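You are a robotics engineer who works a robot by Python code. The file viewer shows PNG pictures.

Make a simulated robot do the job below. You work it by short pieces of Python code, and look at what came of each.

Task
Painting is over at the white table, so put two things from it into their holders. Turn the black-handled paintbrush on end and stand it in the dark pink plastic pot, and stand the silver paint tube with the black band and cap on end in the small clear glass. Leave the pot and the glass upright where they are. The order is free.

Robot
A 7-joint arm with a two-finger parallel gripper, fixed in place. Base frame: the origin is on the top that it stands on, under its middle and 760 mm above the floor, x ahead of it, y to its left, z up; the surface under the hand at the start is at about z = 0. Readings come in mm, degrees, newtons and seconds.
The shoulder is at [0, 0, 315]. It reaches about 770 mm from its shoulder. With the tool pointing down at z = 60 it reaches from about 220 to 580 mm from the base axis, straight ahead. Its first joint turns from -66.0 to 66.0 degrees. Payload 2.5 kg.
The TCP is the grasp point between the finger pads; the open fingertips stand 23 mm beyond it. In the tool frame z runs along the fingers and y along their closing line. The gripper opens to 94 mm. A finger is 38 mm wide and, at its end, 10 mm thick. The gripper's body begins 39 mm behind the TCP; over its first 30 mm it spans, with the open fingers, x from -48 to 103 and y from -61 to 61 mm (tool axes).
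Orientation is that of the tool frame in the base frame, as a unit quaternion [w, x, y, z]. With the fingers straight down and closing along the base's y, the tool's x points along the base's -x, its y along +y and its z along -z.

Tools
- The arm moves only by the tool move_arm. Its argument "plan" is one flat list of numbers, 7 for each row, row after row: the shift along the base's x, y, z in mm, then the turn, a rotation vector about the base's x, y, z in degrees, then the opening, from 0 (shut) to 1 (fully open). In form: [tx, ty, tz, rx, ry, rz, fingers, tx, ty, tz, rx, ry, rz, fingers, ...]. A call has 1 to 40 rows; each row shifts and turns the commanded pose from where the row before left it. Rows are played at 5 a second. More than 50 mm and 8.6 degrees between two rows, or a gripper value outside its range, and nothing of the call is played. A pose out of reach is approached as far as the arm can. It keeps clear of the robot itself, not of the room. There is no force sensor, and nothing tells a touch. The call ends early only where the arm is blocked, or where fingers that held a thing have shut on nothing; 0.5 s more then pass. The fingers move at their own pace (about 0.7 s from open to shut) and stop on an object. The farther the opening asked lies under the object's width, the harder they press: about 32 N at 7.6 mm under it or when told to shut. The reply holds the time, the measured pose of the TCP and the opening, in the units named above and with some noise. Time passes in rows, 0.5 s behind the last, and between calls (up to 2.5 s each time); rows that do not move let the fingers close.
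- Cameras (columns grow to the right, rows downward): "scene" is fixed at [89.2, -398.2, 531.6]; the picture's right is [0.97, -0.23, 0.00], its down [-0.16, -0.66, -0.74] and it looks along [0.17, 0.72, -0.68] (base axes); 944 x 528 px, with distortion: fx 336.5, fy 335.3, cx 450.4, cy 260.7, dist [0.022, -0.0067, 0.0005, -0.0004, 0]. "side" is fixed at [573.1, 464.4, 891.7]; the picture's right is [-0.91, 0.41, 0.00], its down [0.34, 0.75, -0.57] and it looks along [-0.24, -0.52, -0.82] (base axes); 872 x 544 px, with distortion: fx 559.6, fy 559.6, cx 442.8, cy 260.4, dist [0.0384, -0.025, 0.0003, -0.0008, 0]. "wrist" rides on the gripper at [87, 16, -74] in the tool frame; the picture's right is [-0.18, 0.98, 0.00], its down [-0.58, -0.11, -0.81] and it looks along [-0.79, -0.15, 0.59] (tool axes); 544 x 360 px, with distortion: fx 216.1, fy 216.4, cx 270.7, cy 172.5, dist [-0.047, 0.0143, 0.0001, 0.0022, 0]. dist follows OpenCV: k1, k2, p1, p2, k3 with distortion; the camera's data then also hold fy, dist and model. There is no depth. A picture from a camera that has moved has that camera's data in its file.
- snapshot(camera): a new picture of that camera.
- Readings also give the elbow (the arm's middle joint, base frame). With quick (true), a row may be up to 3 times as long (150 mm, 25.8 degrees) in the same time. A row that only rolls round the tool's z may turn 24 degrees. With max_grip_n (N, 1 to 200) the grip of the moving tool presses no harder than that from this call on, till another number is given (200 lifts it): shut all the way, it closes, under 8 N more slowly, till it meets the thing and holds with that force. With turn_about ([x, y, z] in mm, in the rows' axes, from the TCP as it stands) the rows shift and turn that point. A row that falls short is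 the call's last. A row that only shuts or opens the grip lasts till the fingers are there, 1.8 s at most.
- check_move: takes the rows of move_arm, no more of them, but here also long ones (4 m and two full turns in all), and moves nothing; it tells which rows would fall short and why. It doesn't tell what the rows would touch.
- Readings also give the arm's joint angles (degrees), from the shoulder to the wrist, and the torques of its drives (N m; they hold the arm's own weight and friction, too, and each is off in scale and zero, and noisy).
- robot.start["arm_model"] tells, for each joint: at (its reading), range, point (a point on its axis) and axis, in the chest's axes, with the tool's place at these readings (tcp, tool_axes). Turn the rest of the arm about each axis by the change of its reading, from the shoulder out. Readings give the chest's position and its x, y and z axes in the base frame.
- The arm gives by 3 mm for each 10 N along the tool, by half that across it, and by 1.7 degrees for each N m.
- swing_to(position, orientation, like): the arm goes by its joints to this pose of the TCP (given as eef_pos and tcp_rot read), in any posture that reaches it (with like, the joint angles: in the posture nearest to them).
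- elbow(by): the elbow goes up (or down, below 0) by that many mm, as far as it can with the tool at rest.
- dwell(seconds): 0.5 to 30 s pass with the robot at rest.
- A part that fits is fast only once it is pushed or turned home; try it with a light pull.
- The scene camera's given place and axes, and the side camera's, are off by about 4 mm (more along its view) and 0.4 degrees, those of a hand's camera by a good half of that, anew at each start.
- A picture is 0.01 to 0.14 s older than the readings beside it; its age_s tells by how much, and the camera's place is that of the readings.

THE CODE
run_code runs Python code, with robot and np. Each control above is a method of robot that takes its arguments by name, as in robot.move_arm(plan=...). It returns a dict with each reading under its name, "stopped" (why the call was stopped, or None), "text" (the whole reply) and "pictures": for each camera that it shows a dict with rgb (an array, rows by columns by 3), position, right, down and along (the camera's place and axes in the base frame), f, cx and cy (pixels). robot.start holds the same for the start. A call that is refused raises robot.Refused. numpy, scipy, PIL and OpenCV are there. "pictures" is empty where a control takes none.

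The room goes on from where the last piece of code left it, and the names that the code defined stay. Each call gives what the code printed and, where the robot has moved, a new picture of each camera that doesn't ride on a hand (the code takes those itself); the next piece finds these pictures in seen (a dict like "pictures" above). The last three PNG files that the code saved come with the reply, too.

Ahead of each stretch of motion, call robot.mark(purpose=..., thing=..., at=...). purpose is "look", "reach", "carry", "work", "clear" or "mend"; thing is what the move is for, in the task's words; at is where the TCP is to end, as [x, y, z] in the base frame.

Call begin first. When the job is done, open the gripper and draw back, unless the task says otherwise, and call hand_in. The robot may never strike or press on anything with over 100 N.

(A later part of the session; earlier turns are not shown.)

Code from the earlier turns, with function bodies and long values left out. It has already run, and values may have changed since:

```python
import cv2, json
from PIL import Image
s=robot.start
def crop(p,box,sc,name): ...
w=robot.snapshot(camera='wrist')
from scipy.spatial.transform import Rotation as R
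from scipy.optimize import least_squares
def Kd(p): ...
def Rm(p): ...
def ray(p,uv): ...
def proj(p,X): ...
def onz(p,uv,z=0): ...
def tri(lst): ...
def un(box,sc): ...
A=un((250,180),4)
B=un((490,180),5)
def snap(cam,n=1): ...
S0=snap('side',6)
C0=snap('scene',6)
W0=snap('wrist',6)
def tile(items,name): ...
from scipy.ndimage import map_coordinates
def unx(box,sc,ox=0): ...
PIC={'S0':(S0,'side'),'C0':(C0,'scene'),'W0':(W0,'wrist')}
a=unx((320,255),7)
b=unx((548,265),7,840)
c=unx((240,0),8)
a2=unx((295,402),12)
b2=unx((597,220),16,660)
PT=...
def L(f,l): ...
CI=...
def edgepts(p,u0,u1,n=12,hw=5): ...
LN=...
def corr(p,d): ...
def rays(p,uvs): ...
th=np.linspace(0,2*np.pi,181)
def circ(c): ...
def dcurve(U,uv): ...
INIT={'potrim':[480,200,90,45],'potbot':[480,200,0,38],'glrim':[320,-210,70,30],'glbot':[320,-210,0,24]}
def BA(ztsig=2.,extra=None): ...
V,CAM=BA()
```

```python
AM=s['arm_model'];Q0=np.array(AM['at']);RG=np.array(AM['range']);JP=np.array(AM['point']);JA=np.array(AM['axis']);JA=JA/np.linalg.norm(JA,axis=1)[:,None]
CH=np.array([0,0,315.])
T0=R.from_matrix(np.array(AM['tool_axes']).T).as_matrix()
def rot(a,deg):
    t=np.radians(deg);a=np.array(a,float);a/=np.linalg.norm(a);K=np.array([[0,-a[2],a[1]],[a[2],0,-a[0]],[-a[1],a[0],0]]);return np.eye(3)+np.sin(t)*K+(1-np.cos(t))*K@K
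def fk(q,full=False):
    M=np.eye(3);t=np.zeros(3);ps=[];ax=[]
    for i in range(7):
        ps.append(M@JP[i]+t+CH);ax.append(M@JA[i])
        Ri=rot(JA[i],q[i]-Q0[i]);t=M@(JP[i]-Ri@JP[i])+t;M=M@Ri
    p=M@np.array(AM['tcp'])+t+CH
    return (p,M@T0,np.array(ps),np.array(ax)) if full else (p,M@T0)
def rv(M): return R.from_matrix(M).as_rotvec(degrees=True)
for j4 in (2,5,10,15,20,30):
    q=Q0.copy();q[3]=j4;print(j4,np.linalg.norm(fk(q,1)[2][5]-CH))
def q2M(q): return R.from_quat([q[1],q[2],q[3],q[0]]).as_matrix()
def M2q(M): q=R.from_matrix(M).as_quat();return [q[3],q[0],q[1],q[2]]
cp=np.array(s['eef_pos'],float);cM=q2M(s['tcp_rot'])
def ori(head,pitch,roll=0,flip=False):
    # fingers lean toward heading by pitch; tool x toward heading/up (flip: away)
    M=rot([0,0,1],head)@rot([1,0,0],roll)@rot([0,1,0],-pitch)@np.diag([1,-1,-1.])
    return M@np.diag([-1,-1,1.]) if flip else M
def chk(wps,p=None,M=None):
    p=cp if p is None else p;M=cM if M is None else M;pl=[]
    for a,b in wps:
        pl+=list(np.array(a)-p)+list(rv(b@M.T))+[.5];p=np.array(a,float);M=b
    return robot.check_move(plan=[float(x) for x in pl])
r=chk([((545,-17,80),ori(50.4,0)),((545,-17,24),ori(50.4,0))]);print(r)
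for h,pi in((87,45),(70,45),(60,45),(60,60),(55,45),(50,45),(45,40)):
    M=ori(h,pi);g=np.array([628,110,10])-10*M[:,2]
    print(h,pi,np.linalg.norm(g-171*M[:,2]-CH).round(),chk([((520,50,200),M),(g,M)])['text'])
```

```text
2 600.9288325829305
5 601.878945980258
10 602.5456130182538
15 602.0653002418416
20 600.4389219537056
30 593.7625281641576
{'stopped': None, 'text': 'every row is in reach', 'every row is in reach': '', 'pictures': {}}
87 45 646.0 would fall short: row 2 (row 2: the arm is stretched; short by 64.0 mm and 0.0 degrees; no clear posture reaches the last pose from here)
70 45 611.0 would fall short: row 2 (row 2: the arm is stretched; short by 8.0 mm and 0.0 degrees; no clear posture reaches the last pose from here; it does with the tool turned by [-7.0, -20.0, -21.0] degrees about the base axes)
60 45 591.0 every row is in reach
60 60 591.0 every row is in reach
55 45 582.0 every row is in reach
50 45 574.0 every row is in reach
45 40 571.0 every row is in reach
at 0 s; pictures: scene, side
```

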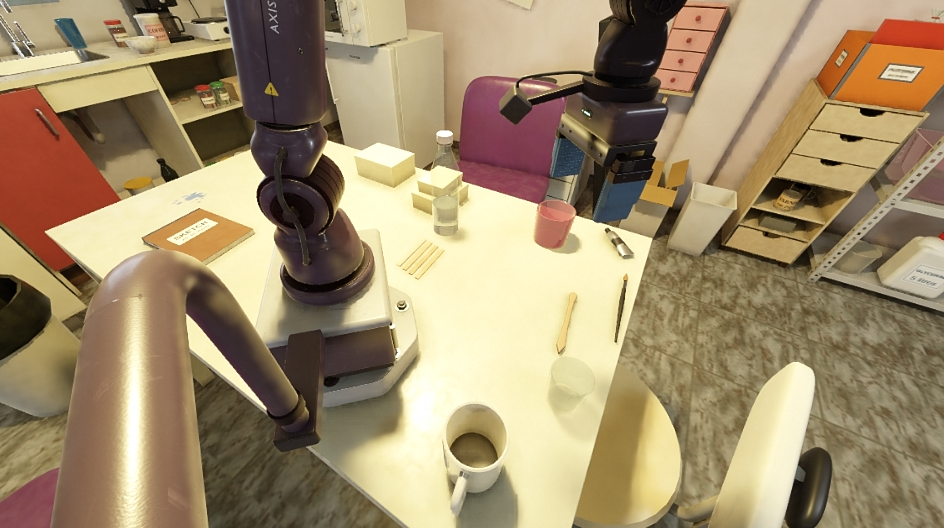

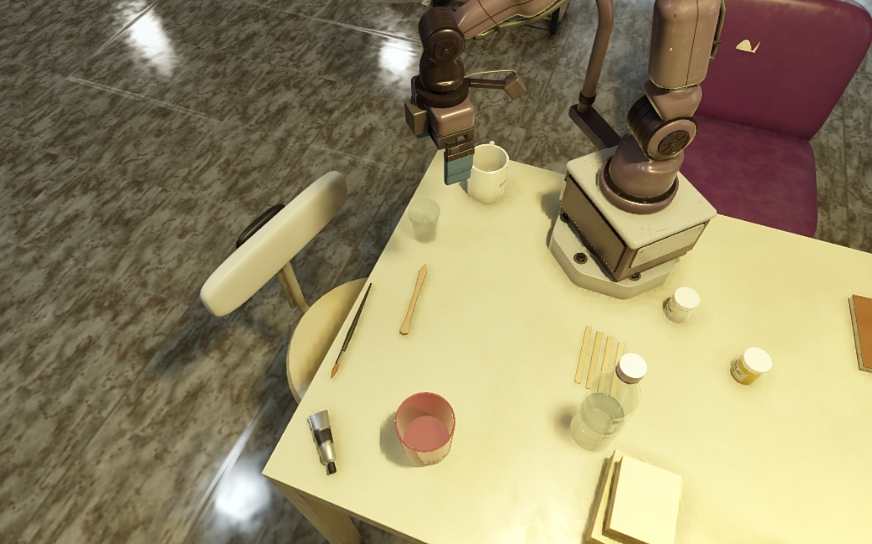

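```python
def ik(q,p,M,it=30):
    q=np.array(q,float)
    for _ in range(it):
        a,b,ps,ax=fk(q,1);e=np.r_[(p-a)/200,np.radians(rv(M@b.T))]
        if np.linalg.norm(e)<1e-4:break
        J=np.vstack([np.cross(ax,a-ps).T/200,ax.T]);q+=np.degrees(J.T@np.linalg.solve(J@J.T+1e-3*np.eye(6),e))
    return q
def sim(wps,q,n=6,pr=True):
    p,M=fk(q)
    for a,b in wps:
        a=np.array(a,float);w_=rv(b@M.T)
        for i,t in enumerate(np.linspace(0,1,n*4+1)[1:]):
            q=ik(q,p+(a-p)*t,R.from_rotvec(w_*t,degrees=True).as_matrix()@M)
            if pr and i%12==11: print('   ',q,fk(q,1)[2][5])
        p,M=a,b
    return q
u=(V['btip']-V['bend']);print(np.linalg.norm(u),np.degrees(np.arctan2(u[1],u[0])));u/=np.linalg.norm(u)
g=V['bend']+128*u;print(g)
qb=sim([((g[0],g[1],24),ori(50.4,0))],Q0)
for h in (30,50,70,90):
    M=ori(h,70);t=np.array([483,196,3])+128*M[:,0]-18*M[:,2]
    print(h,t)
    wp=[((g[0],g[1],120),ori(50.4,0)),(t+[0,0,110],M),(t,M)]
    q=sim(wp,qb)
    print(chk([((g[0],g[1],24),ori(50.4,0))]+wp)['text'])
print('bottle',tri([(CAM['S0'],(632,365)),(CAM['C0'],(444,134))]),'mug',tri([(CAM['S0'],(488,158)),(CAM['C0'],(475,435))]))
print('chair',tri([(CAM['S0'],(212,298)),(CAM['C0'],(802,370))]))
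```

```text
199.10963826114258 50.41628891741003
[544.9 -17.4   4. ]
    [-0.4 37.6 -9.  96.1  7.5 46.8 52.9] [437.6 -48.2 350.5]
    [ -7.7  76.8 -20.6  54.6  25.7  52.4 116. ] [544.9 -17.4 195. ]
30 [506.3 209.4 129.4]
    [ -8.6  70.1 -21.6  58.7  24.8  55.3 115.8] [544.9 -17.4 243. ]
    [ -9.4  64.2 -22.7  60.6  23.8  59.3 116. ] [544.9 -17.4 291. ]
    [-2.7 42.2  3.1 94.5 51.7 19.6 97.4] [445.6  38.7 319.6]
    [ 33.7  76.7  77.3 109.9  20.6 -41.4  92.1] [367.1 129.1 297.9]
    [ 32.9  85.5  73.6 108.3  10.5 -42.5  93.7] [367.1 129.1 242.9]
    [ 32.3  94.   70.2 104.8   0.9 -42.2  95.1] [367.1 129.1 187.9]
every row is in reach
50 [500.3 216.6 129.4]
    [ -8.6  70.1 -21.6  58.7  24.8  55.3 115.8] [544.9 -17.4 243. ]
    [ -9.4  64.2 -22.7  60.6  23.8  59.3 116. ] [544.9 -17.4 291. ]
    [-0.6 44.1  3.5 90.8 50.4 30.  91.1] [459.7  24.3 319.8]
    [ 15.8  46.8  37.6 105.1 128.2  27.7   7.7] [397.   93.5 297.9]
    [ 12.6  54.3  33.1 103.6 131.2  33.    0.9] [397.   93.5 242.9]
    [ 10.3  62.8  29.8 100.1 131.8  37.2  -3.7] [397.   93.5 187.9]
every row is in reach
70 [492.2 221.2 129.4]
    [ -8.6  70.1 -21.6  58.7  24.8  55.3 115.8] [544.9 -17.4 243. ]
    [ -9.4  64.2 -22.7  60.6  23.8  59.3 116. ] [544.9 -17.4 291. ]
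    [ 0.5 46.6  3.1 85.9 47.4 40.8 87.1] [476.4  13.1 319.6]
    [16.  50.2 34.8 95.7 81.5 37.  42.3] [437.2  70.2 297.9]
    [15.7 58.6 34.5 94.2 84.2 36.1 33.2] [437.2  70.2 242.9]
    [14.9 67.3 33.4 90.7 85.5 36.3 26.3] [437.2  70.2 187.9]
every row is in reach
90 [483.  222.9 129.4]
    [ -8.6  70.1 -21.6  58.7  24.8  55.3 115.8] [544.9 -17.4 243. ]
    [ -9.4  64.2 -22.7  60.6  23.8  59.3 116. ] [544.9 -17.4 291. ]
    [ 1.  49.6  2.6 79.9 43.5 51.8 84.2] [495.2   5.2 318.9]
    [ 9.4 53.8 25.8 82.5 62.2 58.4 54.6] [483.   62.2 297.9]
    [ 9.  61.2 25.4 80.8 62.5 56.6 48.8] [483.   62.2 242.9]
    [ 8.3 69.2 24.7 77.1 62.4 55.7 44.2] [483.   62.2 187.9]
every row is in reach
bottle (array([238.4, 291.3, 248.4]), array([1.4, 1.4])) mug (array([ 156.5, -243.1,   90.2]), array([0.6, 0.6]))
chair (array([ 749.8, -227.6,  -16.2]), array([7.8, 7.8]))
at 0 s; pictures: scene, side
```

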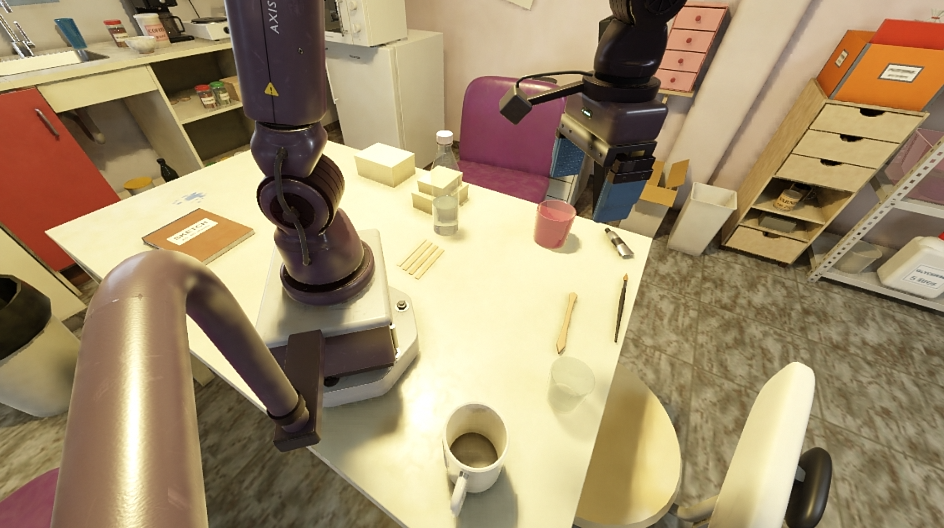

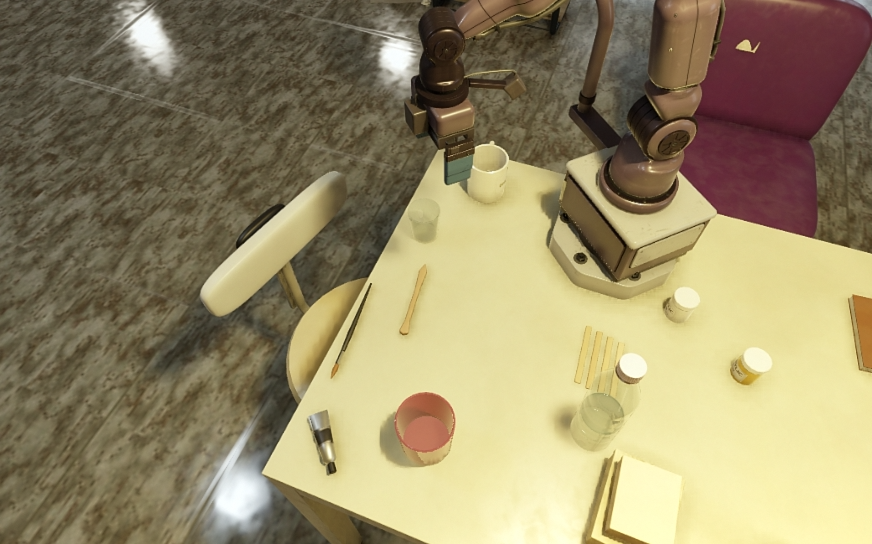

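```python
from scipy.ndimage import gaussian_filter1d
co=1.0;LOG=[]
def build(wps,v=36,wr=8.0,blend=0.0,nmin=2,ease=2.0):
    # wps: (pos,M,opening); polyline with rounded corners and eased speed
    Ps=[cp];Qs=[R.from_matrix(cM).as_quat()];Os=[co];p,M,o=cp,cM,co
    for a,b,c in wps:
        a=np.array(a,float);w_=rv(b@M.T);n=max(2,int(20*max(np.linalg.norm(a-p)/v,np.linalg.norm(w_)/wr)))
        for t in np.linspace(0,1,n+1)[1:]:
            q=R.from_matrix(R.from_rotvec(w_*t,degrees=True).as_matrix()@M).as_quat()
            Ps.append(p+(a-p)*t);Qs.append(q if q@Qs[-1]>0 else -q);Os.append(o+(c-o)*t)
        p,M,o=a,b,c
    X=np.c_[np.array(Ps),np.array(Qs),Os]
    if blend>0:
        k=int(80*blend)+2;X=gaussian_filter1d(np.pad(X,((k,k),(0,0)),mode='reflect',reflect_type='odd'),20*blend,axis=0)[k:-k]
    Rs=R.from_quat(X[:,3:7]);ds=np.maximum(np.linalg.norm(np.diff(X[:,:3],axis=0),axis=1)/v,np.degrees((Rs[1:]*Rs[:-1].inv()).magnitude())/wr)+1e-9
    S=np.r_[0,np.cumsum(ds)];n=nmin
    while True:
        i=np.arange(n)+.5;sp=np.minimum(1,np.minimum(i,n-i)/ease+.1)
        if sp.sum()>=S[-1]:break
        n+=1
    ss=np.cumsum(sp)/sp.sum()*S[-1]
    Y=np.array([np.interp(ss,S,X[:,j]) for j in range(8)]).T
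    return [(y[:3],R.from_quat(y[3:7]).as_matrix(),float(np.clip(y[7],0,1))) for y in Y]
def toplan(rows):
    p,M=cp,cM;pl=[]
    for a,b,c in rows: pl+=list(a-p)+list(rv(b@M.T))+[c];p,M=a,b
    return [float(x) for x in pl]
def play(rows,check=True,**kw):
    global cp,cM,co,last
    pl=toplan(rows)
    if check:
        t=robot.check_move(plan=pl)['text']
        if 'every row is in reach' not in t: raise RuntimeError(t)
    r=robot.move_arm(plan=pl,**kw);last=r;LOG.append(r)
    cp,cM,co=np.array(rows[-1][0],float),rows[-1][1],rows[-1][2]
    print(len(rows),'rows;',r['text']);print('stopped',r['stopped'],'err',np.array(r['eef_pos'])-cp,rv(q2M(r['tcp_rot'])@cM.T))
    if r['stopped']: raise RuntimeError('stopped')
    return r
robot.mark(purpose='reach',thing='black-handled paintbrush',at=[545,-17,24])
play(build([((540,-19,130),ori(56,0),.45),((545,-17.4,62),ori(50.4,0),.40)],blend=1.0))
W1=snap('wrist',4);S1=snap('side',4);C1=snap('scene',4)
tile([(W1,(0,0,544,360),3)],'a.png')
tile([(S1,(270,230,420,420),5),(C1,(580,200,720,350),6)],'b.png')
```

```text
19 rows; clock: 4.5
eef_pos: [545.5, -15.9, 63.5]
tcp_rot: [0.0, 0.904, 0.427, 0.0]
opening: 37.7
joint angles: [-7.6, 70.9, -19.3, 58.1, 22.5, 54.2, 117.0]
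joint torques: [0.27, -11.85, -1.24, -4.08, 0.0, 0.05, 0.08]
elbow: [290.7, 30.5, 387.2]
joints allow a turn about the tool's z of: [60.0, -320.0]
chest position: [0.0, 0.2, 315.5]
chest axes: [[1.0, 0.0, 0.0], [0.0, 1.0, 0.0], [0.0, 0.0, 1.0]]
stopped None err [0.5 1.5 1.5] [0.  0.  0.2]
at 4 s; pictures: scene, side, a.png, b.png
```

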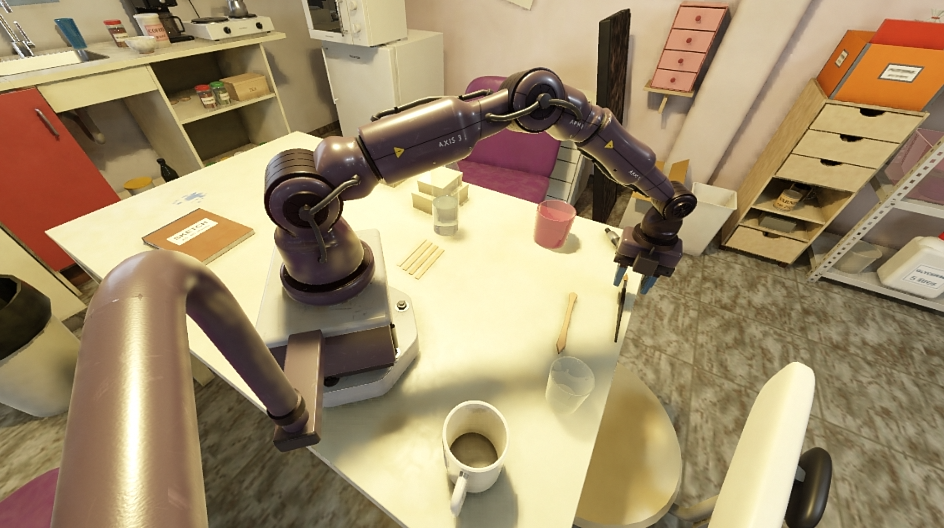

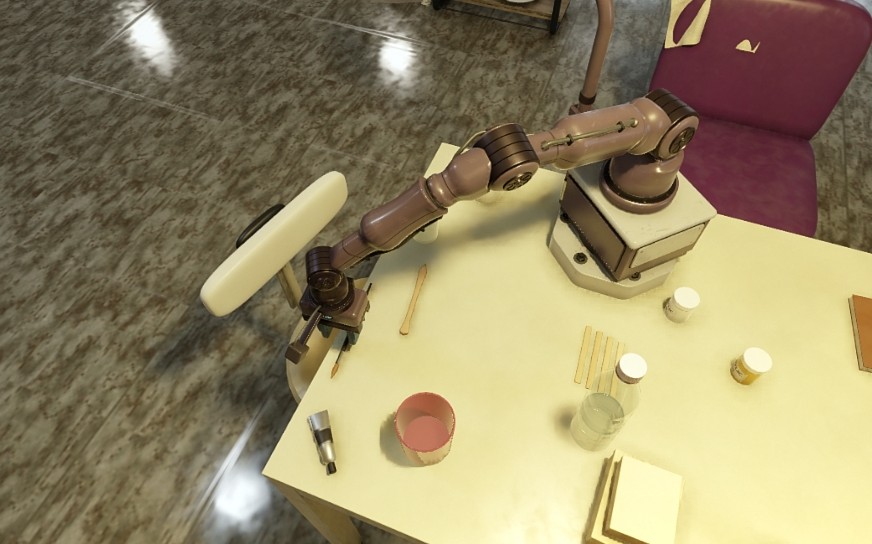

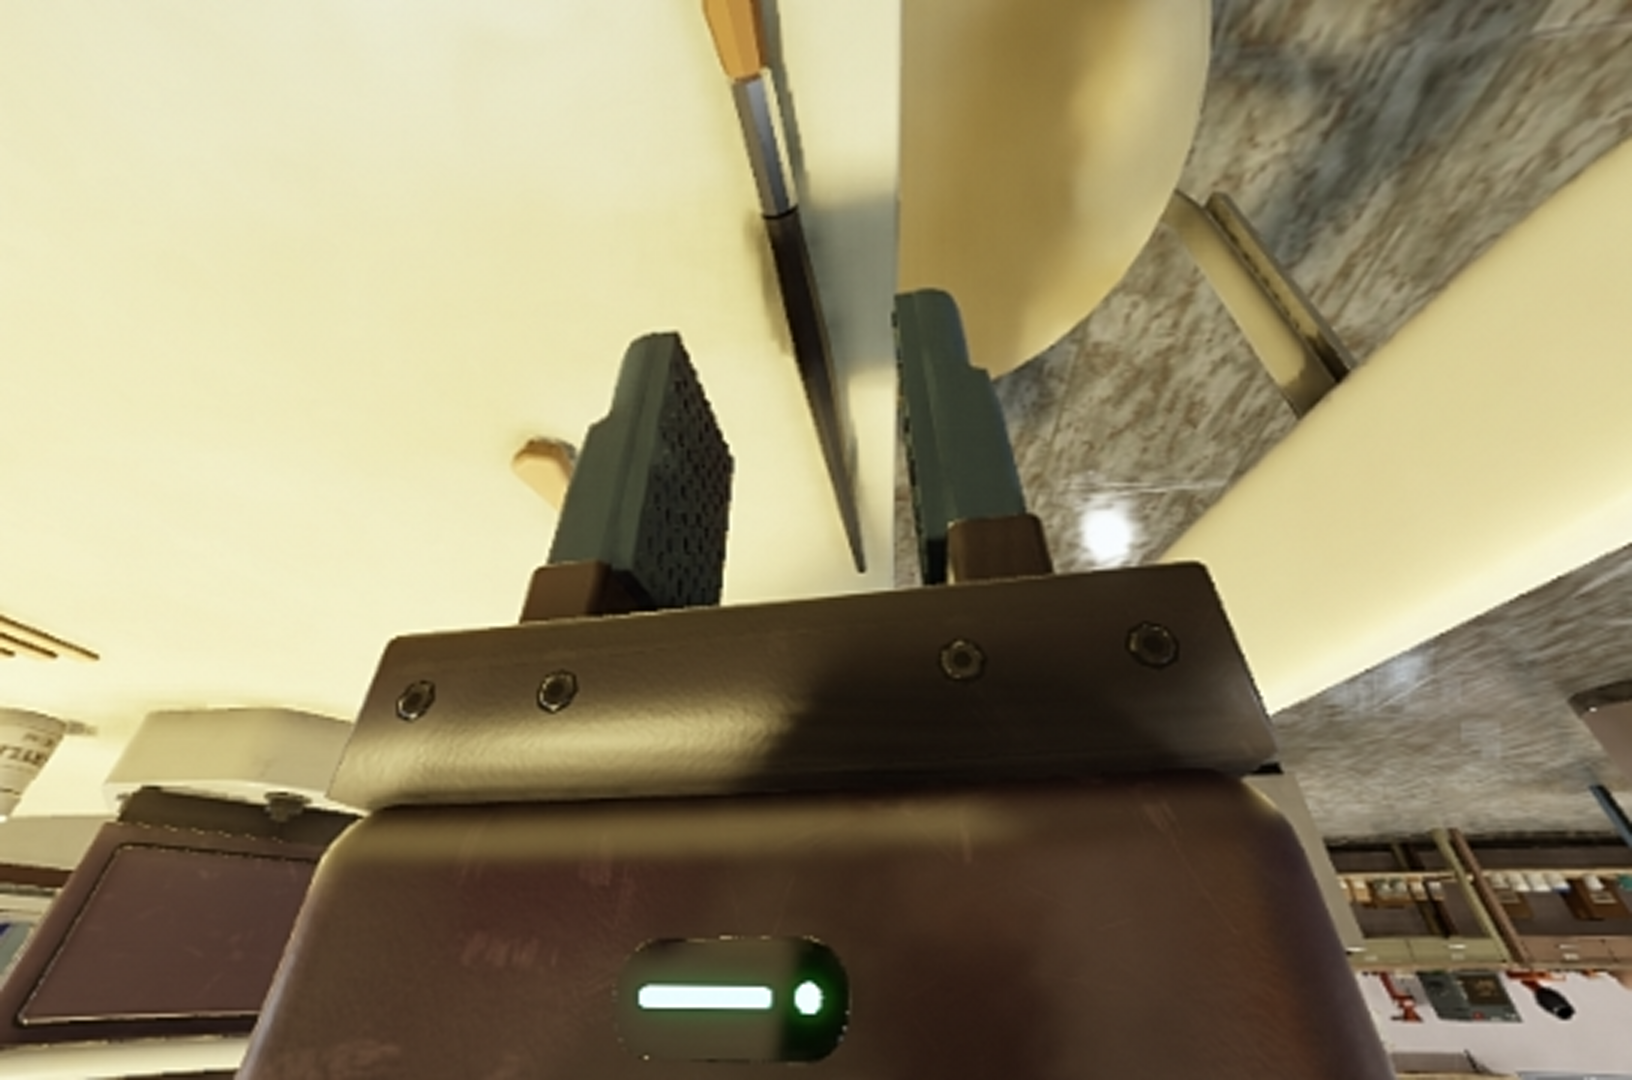

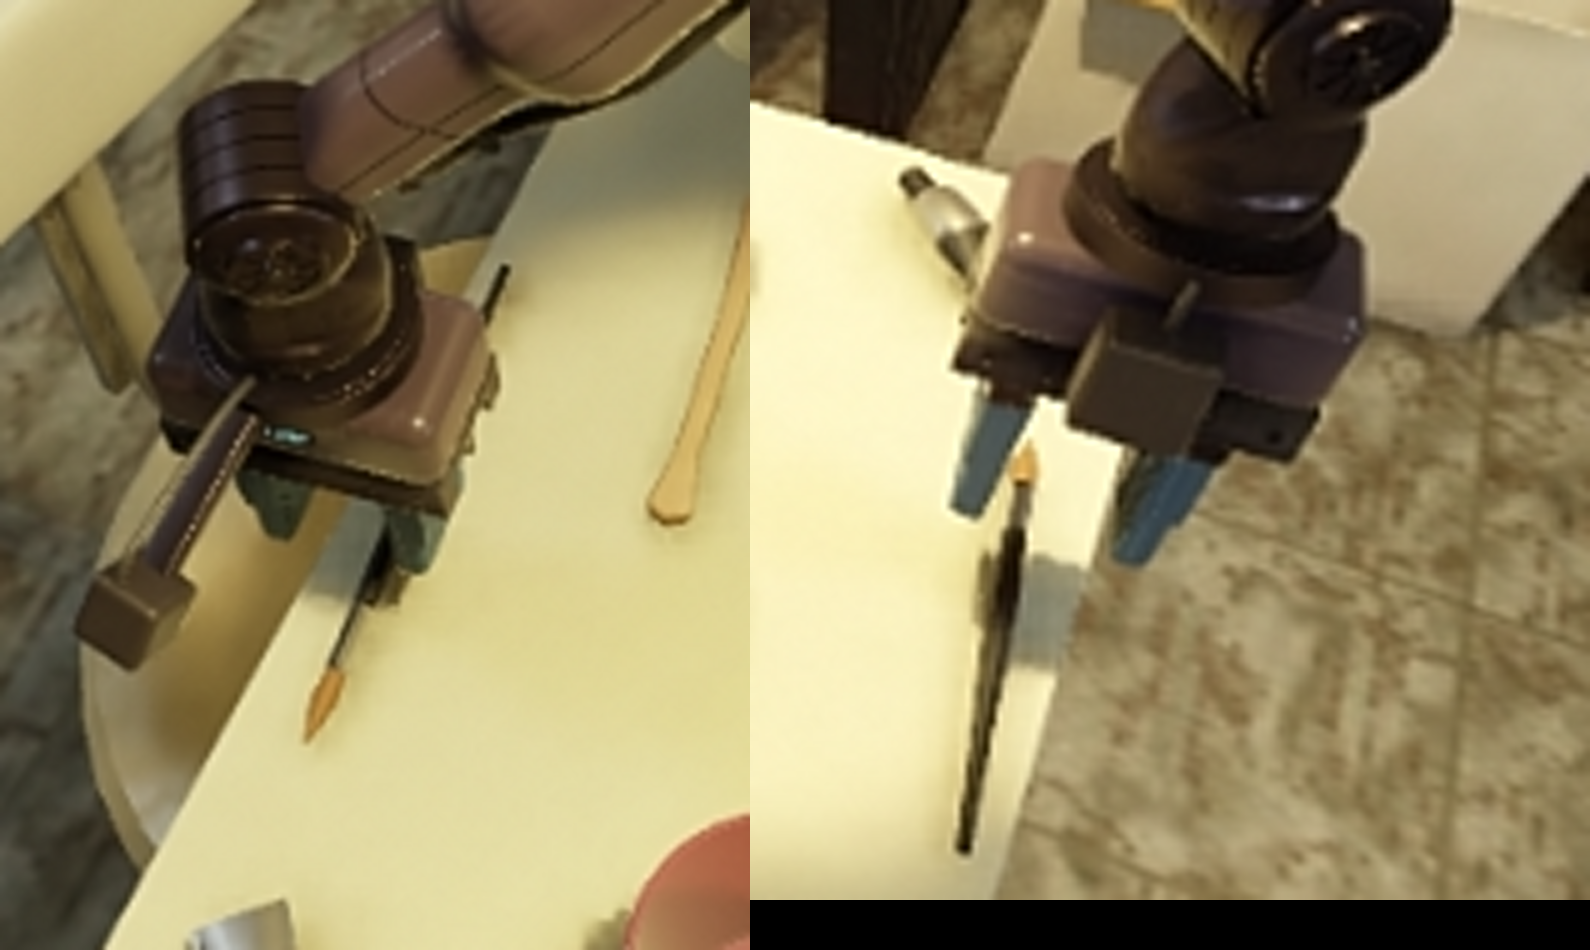

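```python
D=unx((0,0),3)
PIC['W1']=(W1,'wrist')
PT['bend']['W1']=D(862,571);PT['bhair']['W1']=D(750,72)
PT['bfer']={'W1':D(779,208),'S0':unx((320,255),7)(165,668),'W0':unx((240,0),8)(672,843),'C0':unx((580,200),6,750)(1015,530)}
LN['e1']['W1']=edgepts(W1,D(900,20),D(898,170),4)+edgepts(W1,D(894,470),D(893,570),3)
V,CAM=BA(1.)
def tool(X,r=None):
    r=r or last;return (np.array(X)-r['eef_pos'])@q2M(r['tcp_rot'])
for k in('bend','bfer','bhair','btip'):print(k,tool(V[k]))
print('cam in tool',tool(W1['position']),tool(W0['position'],s))
for a,b in(((762,215),(798,207)),((782,310),(820,305)),((794,360),(831,355)),((812,430),(842,425))):
    a,b=onz(CAM['W1'],D(*a),5),onz(CAM['W1'],D(*b),5);print(tool(a),tool(b))
for nm,(p,q,box) in {'mug':(C0,C1,(435,395,515,520)),'pot':(C0,C1,(530,205,580,255)),'potS':(S0,S1,(390,385,465,470))}.items():
    f=lambda p:p['rgb'][box[1]:box[3],box[0]:box[2]].astype(float).sum(2)
    print(nm,cv2.phaseCorrelate(f(p),f(q),cv2.createHanningWindow(f(p).shape[::-1],cv2.CV_64F)))
def overlay(p,box,sc,polys,name=None):
    a=cv2.resize(p['rgb'][box[1]:box[3],box[0]:box[2]],None,fx=sc,fy=sc,interpolation=cv2.INTER_CUBIC).copy()
    for X in polys:
        U=((proj(p,X)-box[:2]+.5)*sc-.5).round().astype(np.int32)
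        if len(U)==1: cv2.circle(a,tuple(U[0].tolist()),4,(255,0,0),1)
        else: cv2.polylines(a,[U],False,(255,0,0),1,cv2.LINE_AA)
    if name: Image.fromarray(a).save(name)
    return a
def pads(r=None):
    r=r or last;o=r['opening']/2;M=q2M(r['tcp_rot'])
    return [np.array([[19,y,-23],[19,y,23],[-19,y,23],[-19,y,-23]])@M.T+r['eef_pos'] for y in(o,-o)]
overlay(CAM['W1'],(170,0,370,220),6,pads()+[np.array([V['bend'],V['btip']])],'a.png')
Image.fromarray(np.hstack([overlay(corr(C1,V['scene']),(600,250,670,310),10,pads()),overlay(corr(S1,V['side']),(305,300,375,360),10,pads())])).save('b.png')
```

```text
side [-0.27, 0.42, -1.32, 0.13, -0.03, -0.06] sd [2.  2.1 3.3 0.1 0.1 0.1] res 0.5
scene [-0.14, -2.57, 8.17, 0.25, -0.07, -0.02] sd [1.6 2.1 2.7 0.1 0.1 0.2] res 1.8
wrist [1.13, 0.62, 0.05, -0.0, 0.09, -0.01] sd [0.8 1.  1.3 0.1 0.1 0.1] res 0.8
zt [-0.34] sd [0.9] res 0.3
nW0 [0.01, 0.02, -0.05, -0.02, 0.03, -0.02] sd [0.4 0.4 0.4 0.1 0.1 0.1] res 0.4
nW1 [0.08, 0.03, 0.05, 0.02, -0.01, 0.01] sd [0.4 0.4 0.4 0.1 0.1 0.1] res 0.2
btip [589.97, 40.26, 4.98] sd [1.1 1.  1.5] res 0.8
bend [462.54, -113.14, 5.17] sd [0.9 0.8 1.2] res 1.1
bhair [572.87, 19.22, 5.77] sd [0.7 0.8 1.3] res 0.8
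ttip [352.51, -111.23, 5.46] sd [0.9 0.8 1.7] res 0.2
tl [369.98, -101.62, 3.98] sd [0.9 0.9 1.7] res 1.2
tr [357.36, -92.41, 5.47] sd [0.9 0.8 1.6] res 0.4
corner [732.09, 141.19, -0.31] sd [1.3 1.3 1.1] res 0.5
crL [641.85, 89.18, 9.94] sd [1.2 1.2 1.6] res 0.9
crR [611.8, 90.43, 8.73] sd [1.1 1.2 1.6] res 0.2
cap [631.4, 181.25, 10.88] sd [1.2 1.3 1.7] res 0.5
bfer [556.02, -0.32, 5.72] sd [0.8 0.8 1.3] res 1.6
potrim [483.02, 198.28, 84.18, 44.71] sd [0.9 1.1 1.  0.3] res 0.6
potbot [483.02, 198.28, -0.33, 39.75] sd [0.9 1.1 1.  0.6] res 0.8
glrim [322.33, -185.37, 69.65, 31.0] sd [0.9 0.8 1.4 0.3] res 1.4
glbot [322.33, -185.32, -0.41, 25.97] sd [0.9 0.8 1.1 0.8] res 0.6
e1 [-134.83, 420.09] sd [0.1 1. ] res 7.0
e2 [135.22, -616.71] sd [0.3 1.9] res 0.7
bend [-127.8   -2.3   58.3]
bfer [18.7 -1.8 57.8]
bhair [44.5 -1.2 57.7]
btip [71.6 -1.3 58.5]
cam in tool [ 86.9  16.9 -73.3] [ 86.8  17.7 -74.3]
[17.6 -5.6 58.5] [17.9  2.2 58.5]
[-6.5 -6.7 58.5] [-6.9  2.5 58.5]
[-22.1  -7.   58.5] [-22.3   2.7  58.5]
[-48.5  -7.3  58.5] [-48.1   1.6  58.5]
mug ((0.01940576640218694, 0.5531021168353334), 0.98754769412049)
pot ((-0.0030692728395891322, 0.05178824581848218), 1.0103701254173152)
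potS ((0.4693501693593589, 0.025850854963515246), 0.9990167909442261)
at 4 s; pictures: a.png, b.png
```

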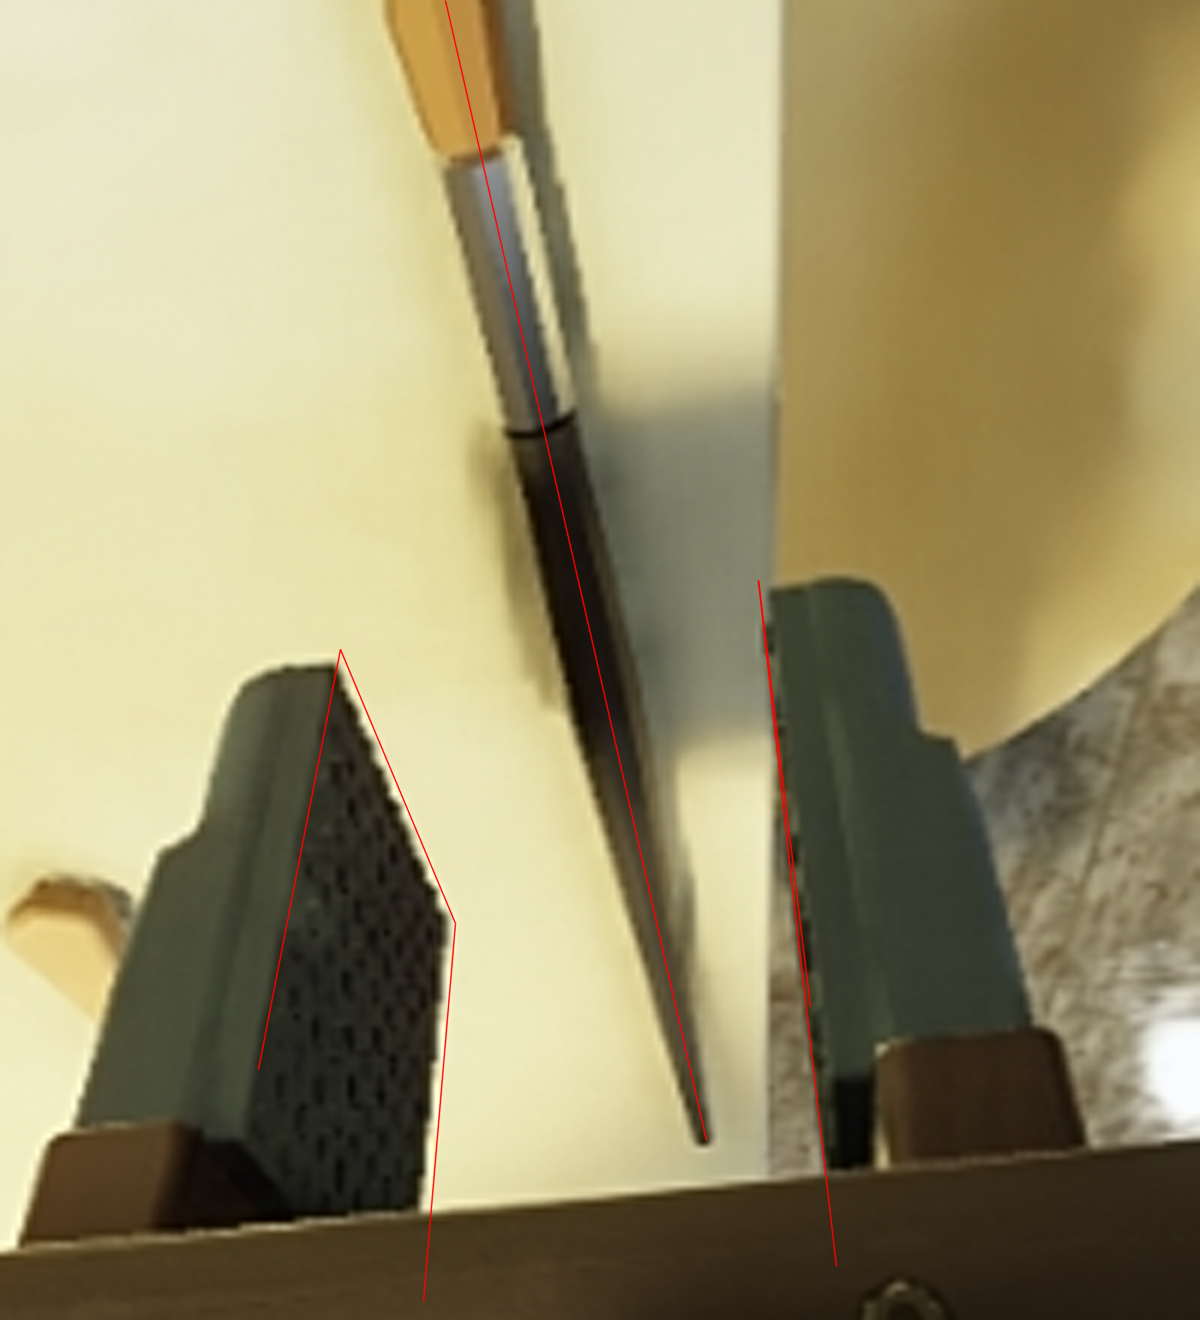

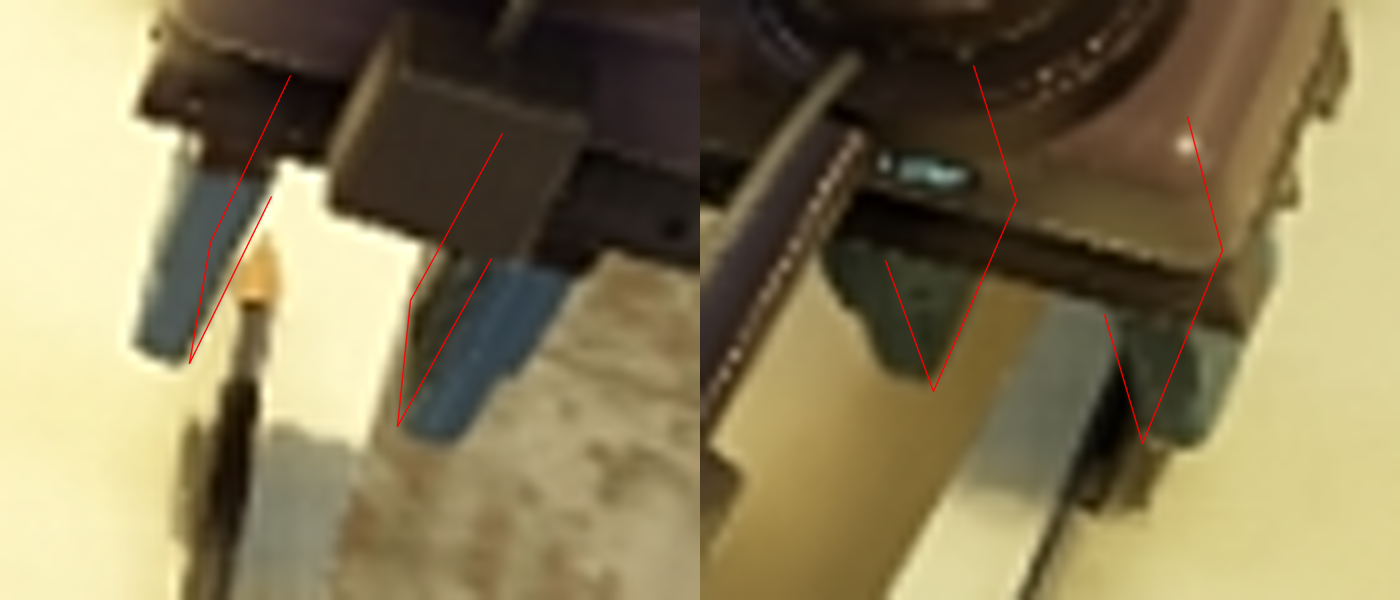

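```python
robot.mark(purpose='reach',thing='black-handled paintbrush',at=[542,-18,24])
play(build([((541.7,-18.9,23.6),ori(50.4,0),.32)],v=16))
def tcp_now(n=6):
    p=snap('wrist',n);M=Rm(p).T@CR;return p['position']-M@CT,M,p
M0=q2M(s['tcp_rot']);CT=(W0['position']-np.array([330.1,-79.1,334.4]))@M0;CR=Rm(W0)@M0
pn,Mn,W2=tcp_now(3);print(pn,rv(Mn@cM.T))
assert pn[2]<25.3
play([(cp,cM,0.0)],check=False,max_grip_n=22)
W3=snap('wrist',2)
tile([(W2,(170,0,370,220),4),(W3,(170,0,370,220),4)],'a.png')
```

```text
5 rows; clock: 5.9
eef_pos: [541.0, -18.1, 24.3]
tcp_rot: [0.0, 0.904, 0.427, -0.001]
opening: 31.0
joint angles: [-6.9, 75.9, -18.5, 55.9, 23.1, 51.4, 116.8]
joint torques: [-0.18, -12.46, -1.19, -3.53, 0.09, -0.08, 0.01]
elbow: [293.4, 25.8, 362.0]
joints allow a turn about the tool's z of: [60.0, -320.0]
chest position: [0.0, 0.2, 315.5]
chest axes: [[1.0, 0.0, 0.0], [0.0, 1.0, 0.0], [0.0, 0.0, 1.0]]
stopped None err [-0.7  0.8  0.7] [-0.   0.1  0.2]
[541.7 -17.7  24.3] [-0.1  0.2  0.2]
1 rows; clock: 7.0
eef_pos: [540.9, -18.0, 24.1]
tcp_rot: [0.0, 0.904, 0.427, -0.001]
opening: 7.8
joint angles: [-6.9, 75.9, -18.5, 55.9, 23.1, 51.4, 116.8]
joint torques: [-0.1, -12.39, -1.32, -3.73, 0.03, 0.01, 0.05]
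elbow: [293.4, 25.8, 362.0]
joints allow a turn about the tool's z of: [60.0, -320.0]
chest position: [0.0, 0.2, 315.5]
chest axes: [[1.0, 0.0, 0.0], [0.0, 1.0, 0.0], [0.0, 0.0, 1.0]]
stopped None err [-0.8  0.9  0.5] [-0.   0.1  0.2]
at 7 s; pictures: scene, side, a.png
```

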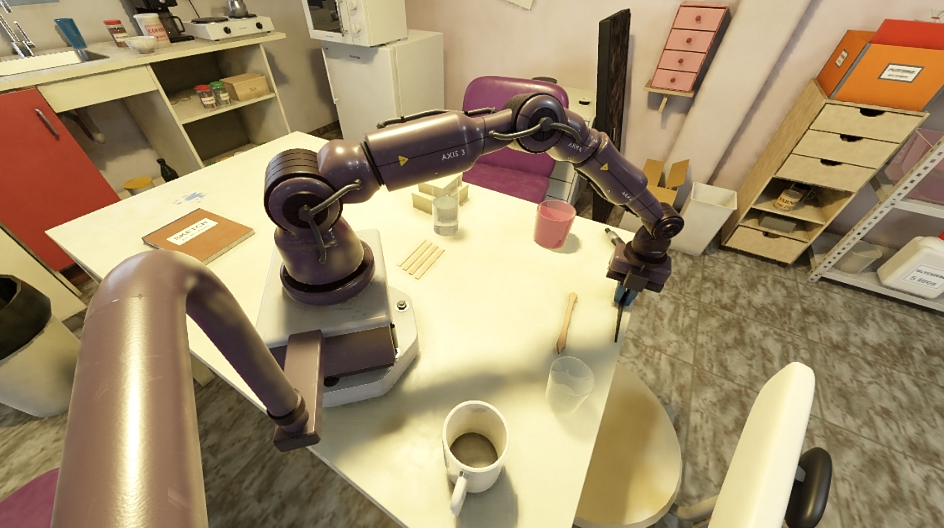

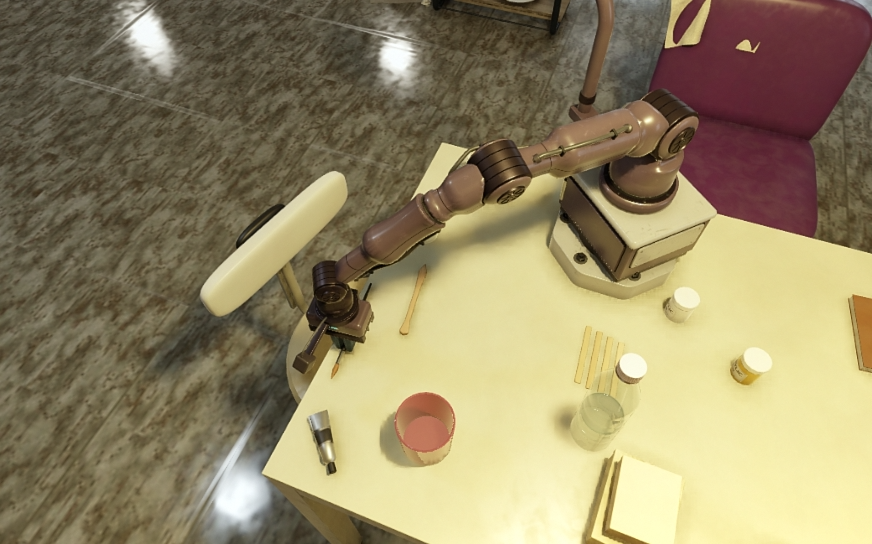

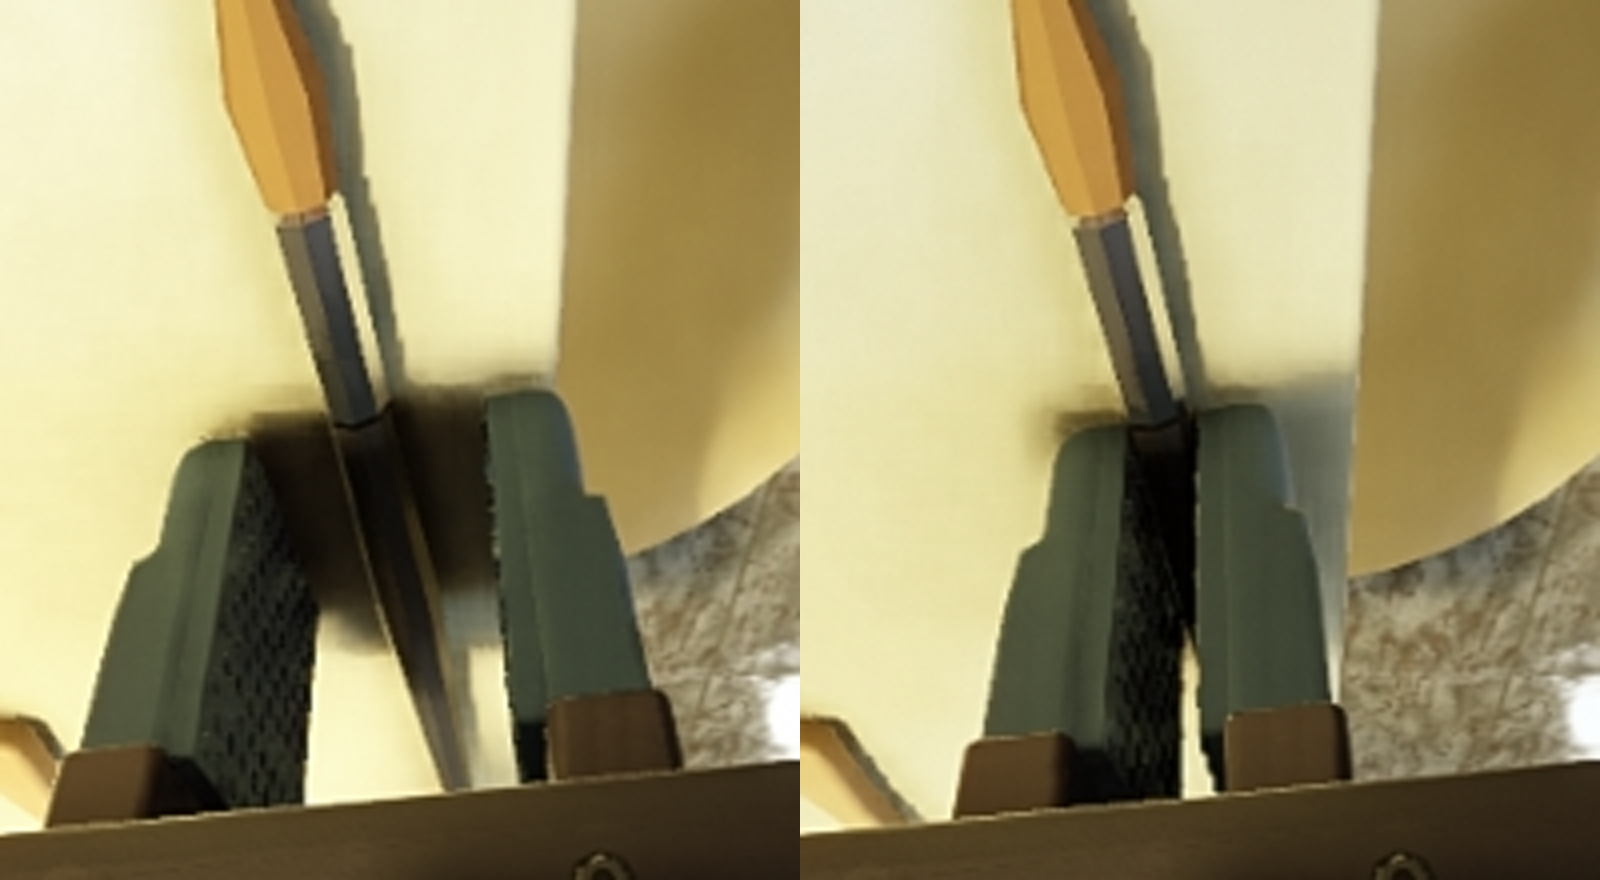

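```python
BE=tool(V['bend']);BT=tool(V['btip']);print(BE,BT);BE[1]=0;BT[1]=0
POT=V['potrim'][:2].copy()
Mp=ori(80,72)
above=np.r_[POT,112]-Mp@BE
rows=build([((539,-14,75),ori(50.4,2),0),(above+[4,-45,2],ori(77,66),0),(above,Mp,0)],blend=.8,wr=6.5,v=32)
for a,b,c in rows: e=a+b@BE;print(a,e,round(np.linalg.norm(e[:2]-POT)))
assert all((a+b@BE)[2]>102 or np.linalg.norm((a+b@BE)[:2]-POT)>65 for a,b,c in rows)
robot.mark(purpose='carry',thing='black-handled paintbrush',at=[float(x) for x in (np.r_[POT,5]-Mp@BE).round()])
play(rows)
W4=snap('wrist',4);S4=snap('side',4);C4=snap('scene',4)
def inhand(X,r=None):
    r=r or last;return np.array(X)@q2M(r['tcp_rot']).T+r['eef_pos']
bl=[inhand([BE]),inhand([BT])]
overlay(corr(W4,V['wrist']),(0,0,544,360),3,bl+[circ(V['potrim'])],'a.png')
Image.fromarray(np.hstack([overlay(corr(C4,V['scene']),(510,90,630,260),6,bl),overlay(corr(S4,V['side']),(350,374,470,544),6,bl)])).save('b.png')
```

```text
[-123.2   -0.1   19.2] [76.2  0.9 19. ]
[541.1 -17.6  34.4] [ 462.7 -112.4   14.1] 311
[539.1 -12.7  60.3] [ 461.7 -107.4   36.2] 306
[535.    1.5  86.5] [461.4 -93.1  52.1] 292
[530.5  18.6 103.2] [462.3 -74.9  56.8] 274
[526.1  35.8 118.2] [463.8 -55.3  60.2] 254
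[521.6  53.  133.1] [465.7 -34.5  64.1] 233
[517.1  70.2 148. ] [467.9 -12.4  68.7] 211
[512.7  87.4 162.9] [470.3  10.8  74.1] 188
[508.2 104.5 177.9] [472.9  35.2  80.4] 163
[503.7 121.7 192.8] [475.6  60.6  87.8] 138
[499.3 138.9 207.6] [478.2  86.9  96.3] 111
[494.8 157.  222. ] [480.7 114.9 105.4] 83
[490.5 180.9 232.6] [482.6 149.6 112.2] 49
[487.5 207.  235.1] [483.  184.2 112.6] 14
[486.5 217.8 235.1] [483.  198.3 112. ] 0
15 rows; clock: 10.5
eef_pos: [487.5, 218.2, 235.3]
tcp_rot: [-0.376, 0.62, 0.52, 0.452]
opening: 7.8
joint angles: [18.3, 55.2, 37.5, 89.9, 65.8, 44.5, 49.6]
joint torques: [-0.27, -10.07, 3.64, -3.2, 0.52, 0.72, 0.09]
elbow: [252.0, -65.5, 467.6]
joints allow a turn about the tool's z of: [120.0, -310.0]
chest position: [0.0, 0.2, 315.5]
chest axes: [[1.0, 0.0, 0.0], [0.0, 1.0, 0.0], [0.0, 0.0, 1.0]]
stopped None err [1.  0.4 0.2] [-0.  -0.2 -0.2]
at 10 s; pictures: scene, side, a.png, b.png
```

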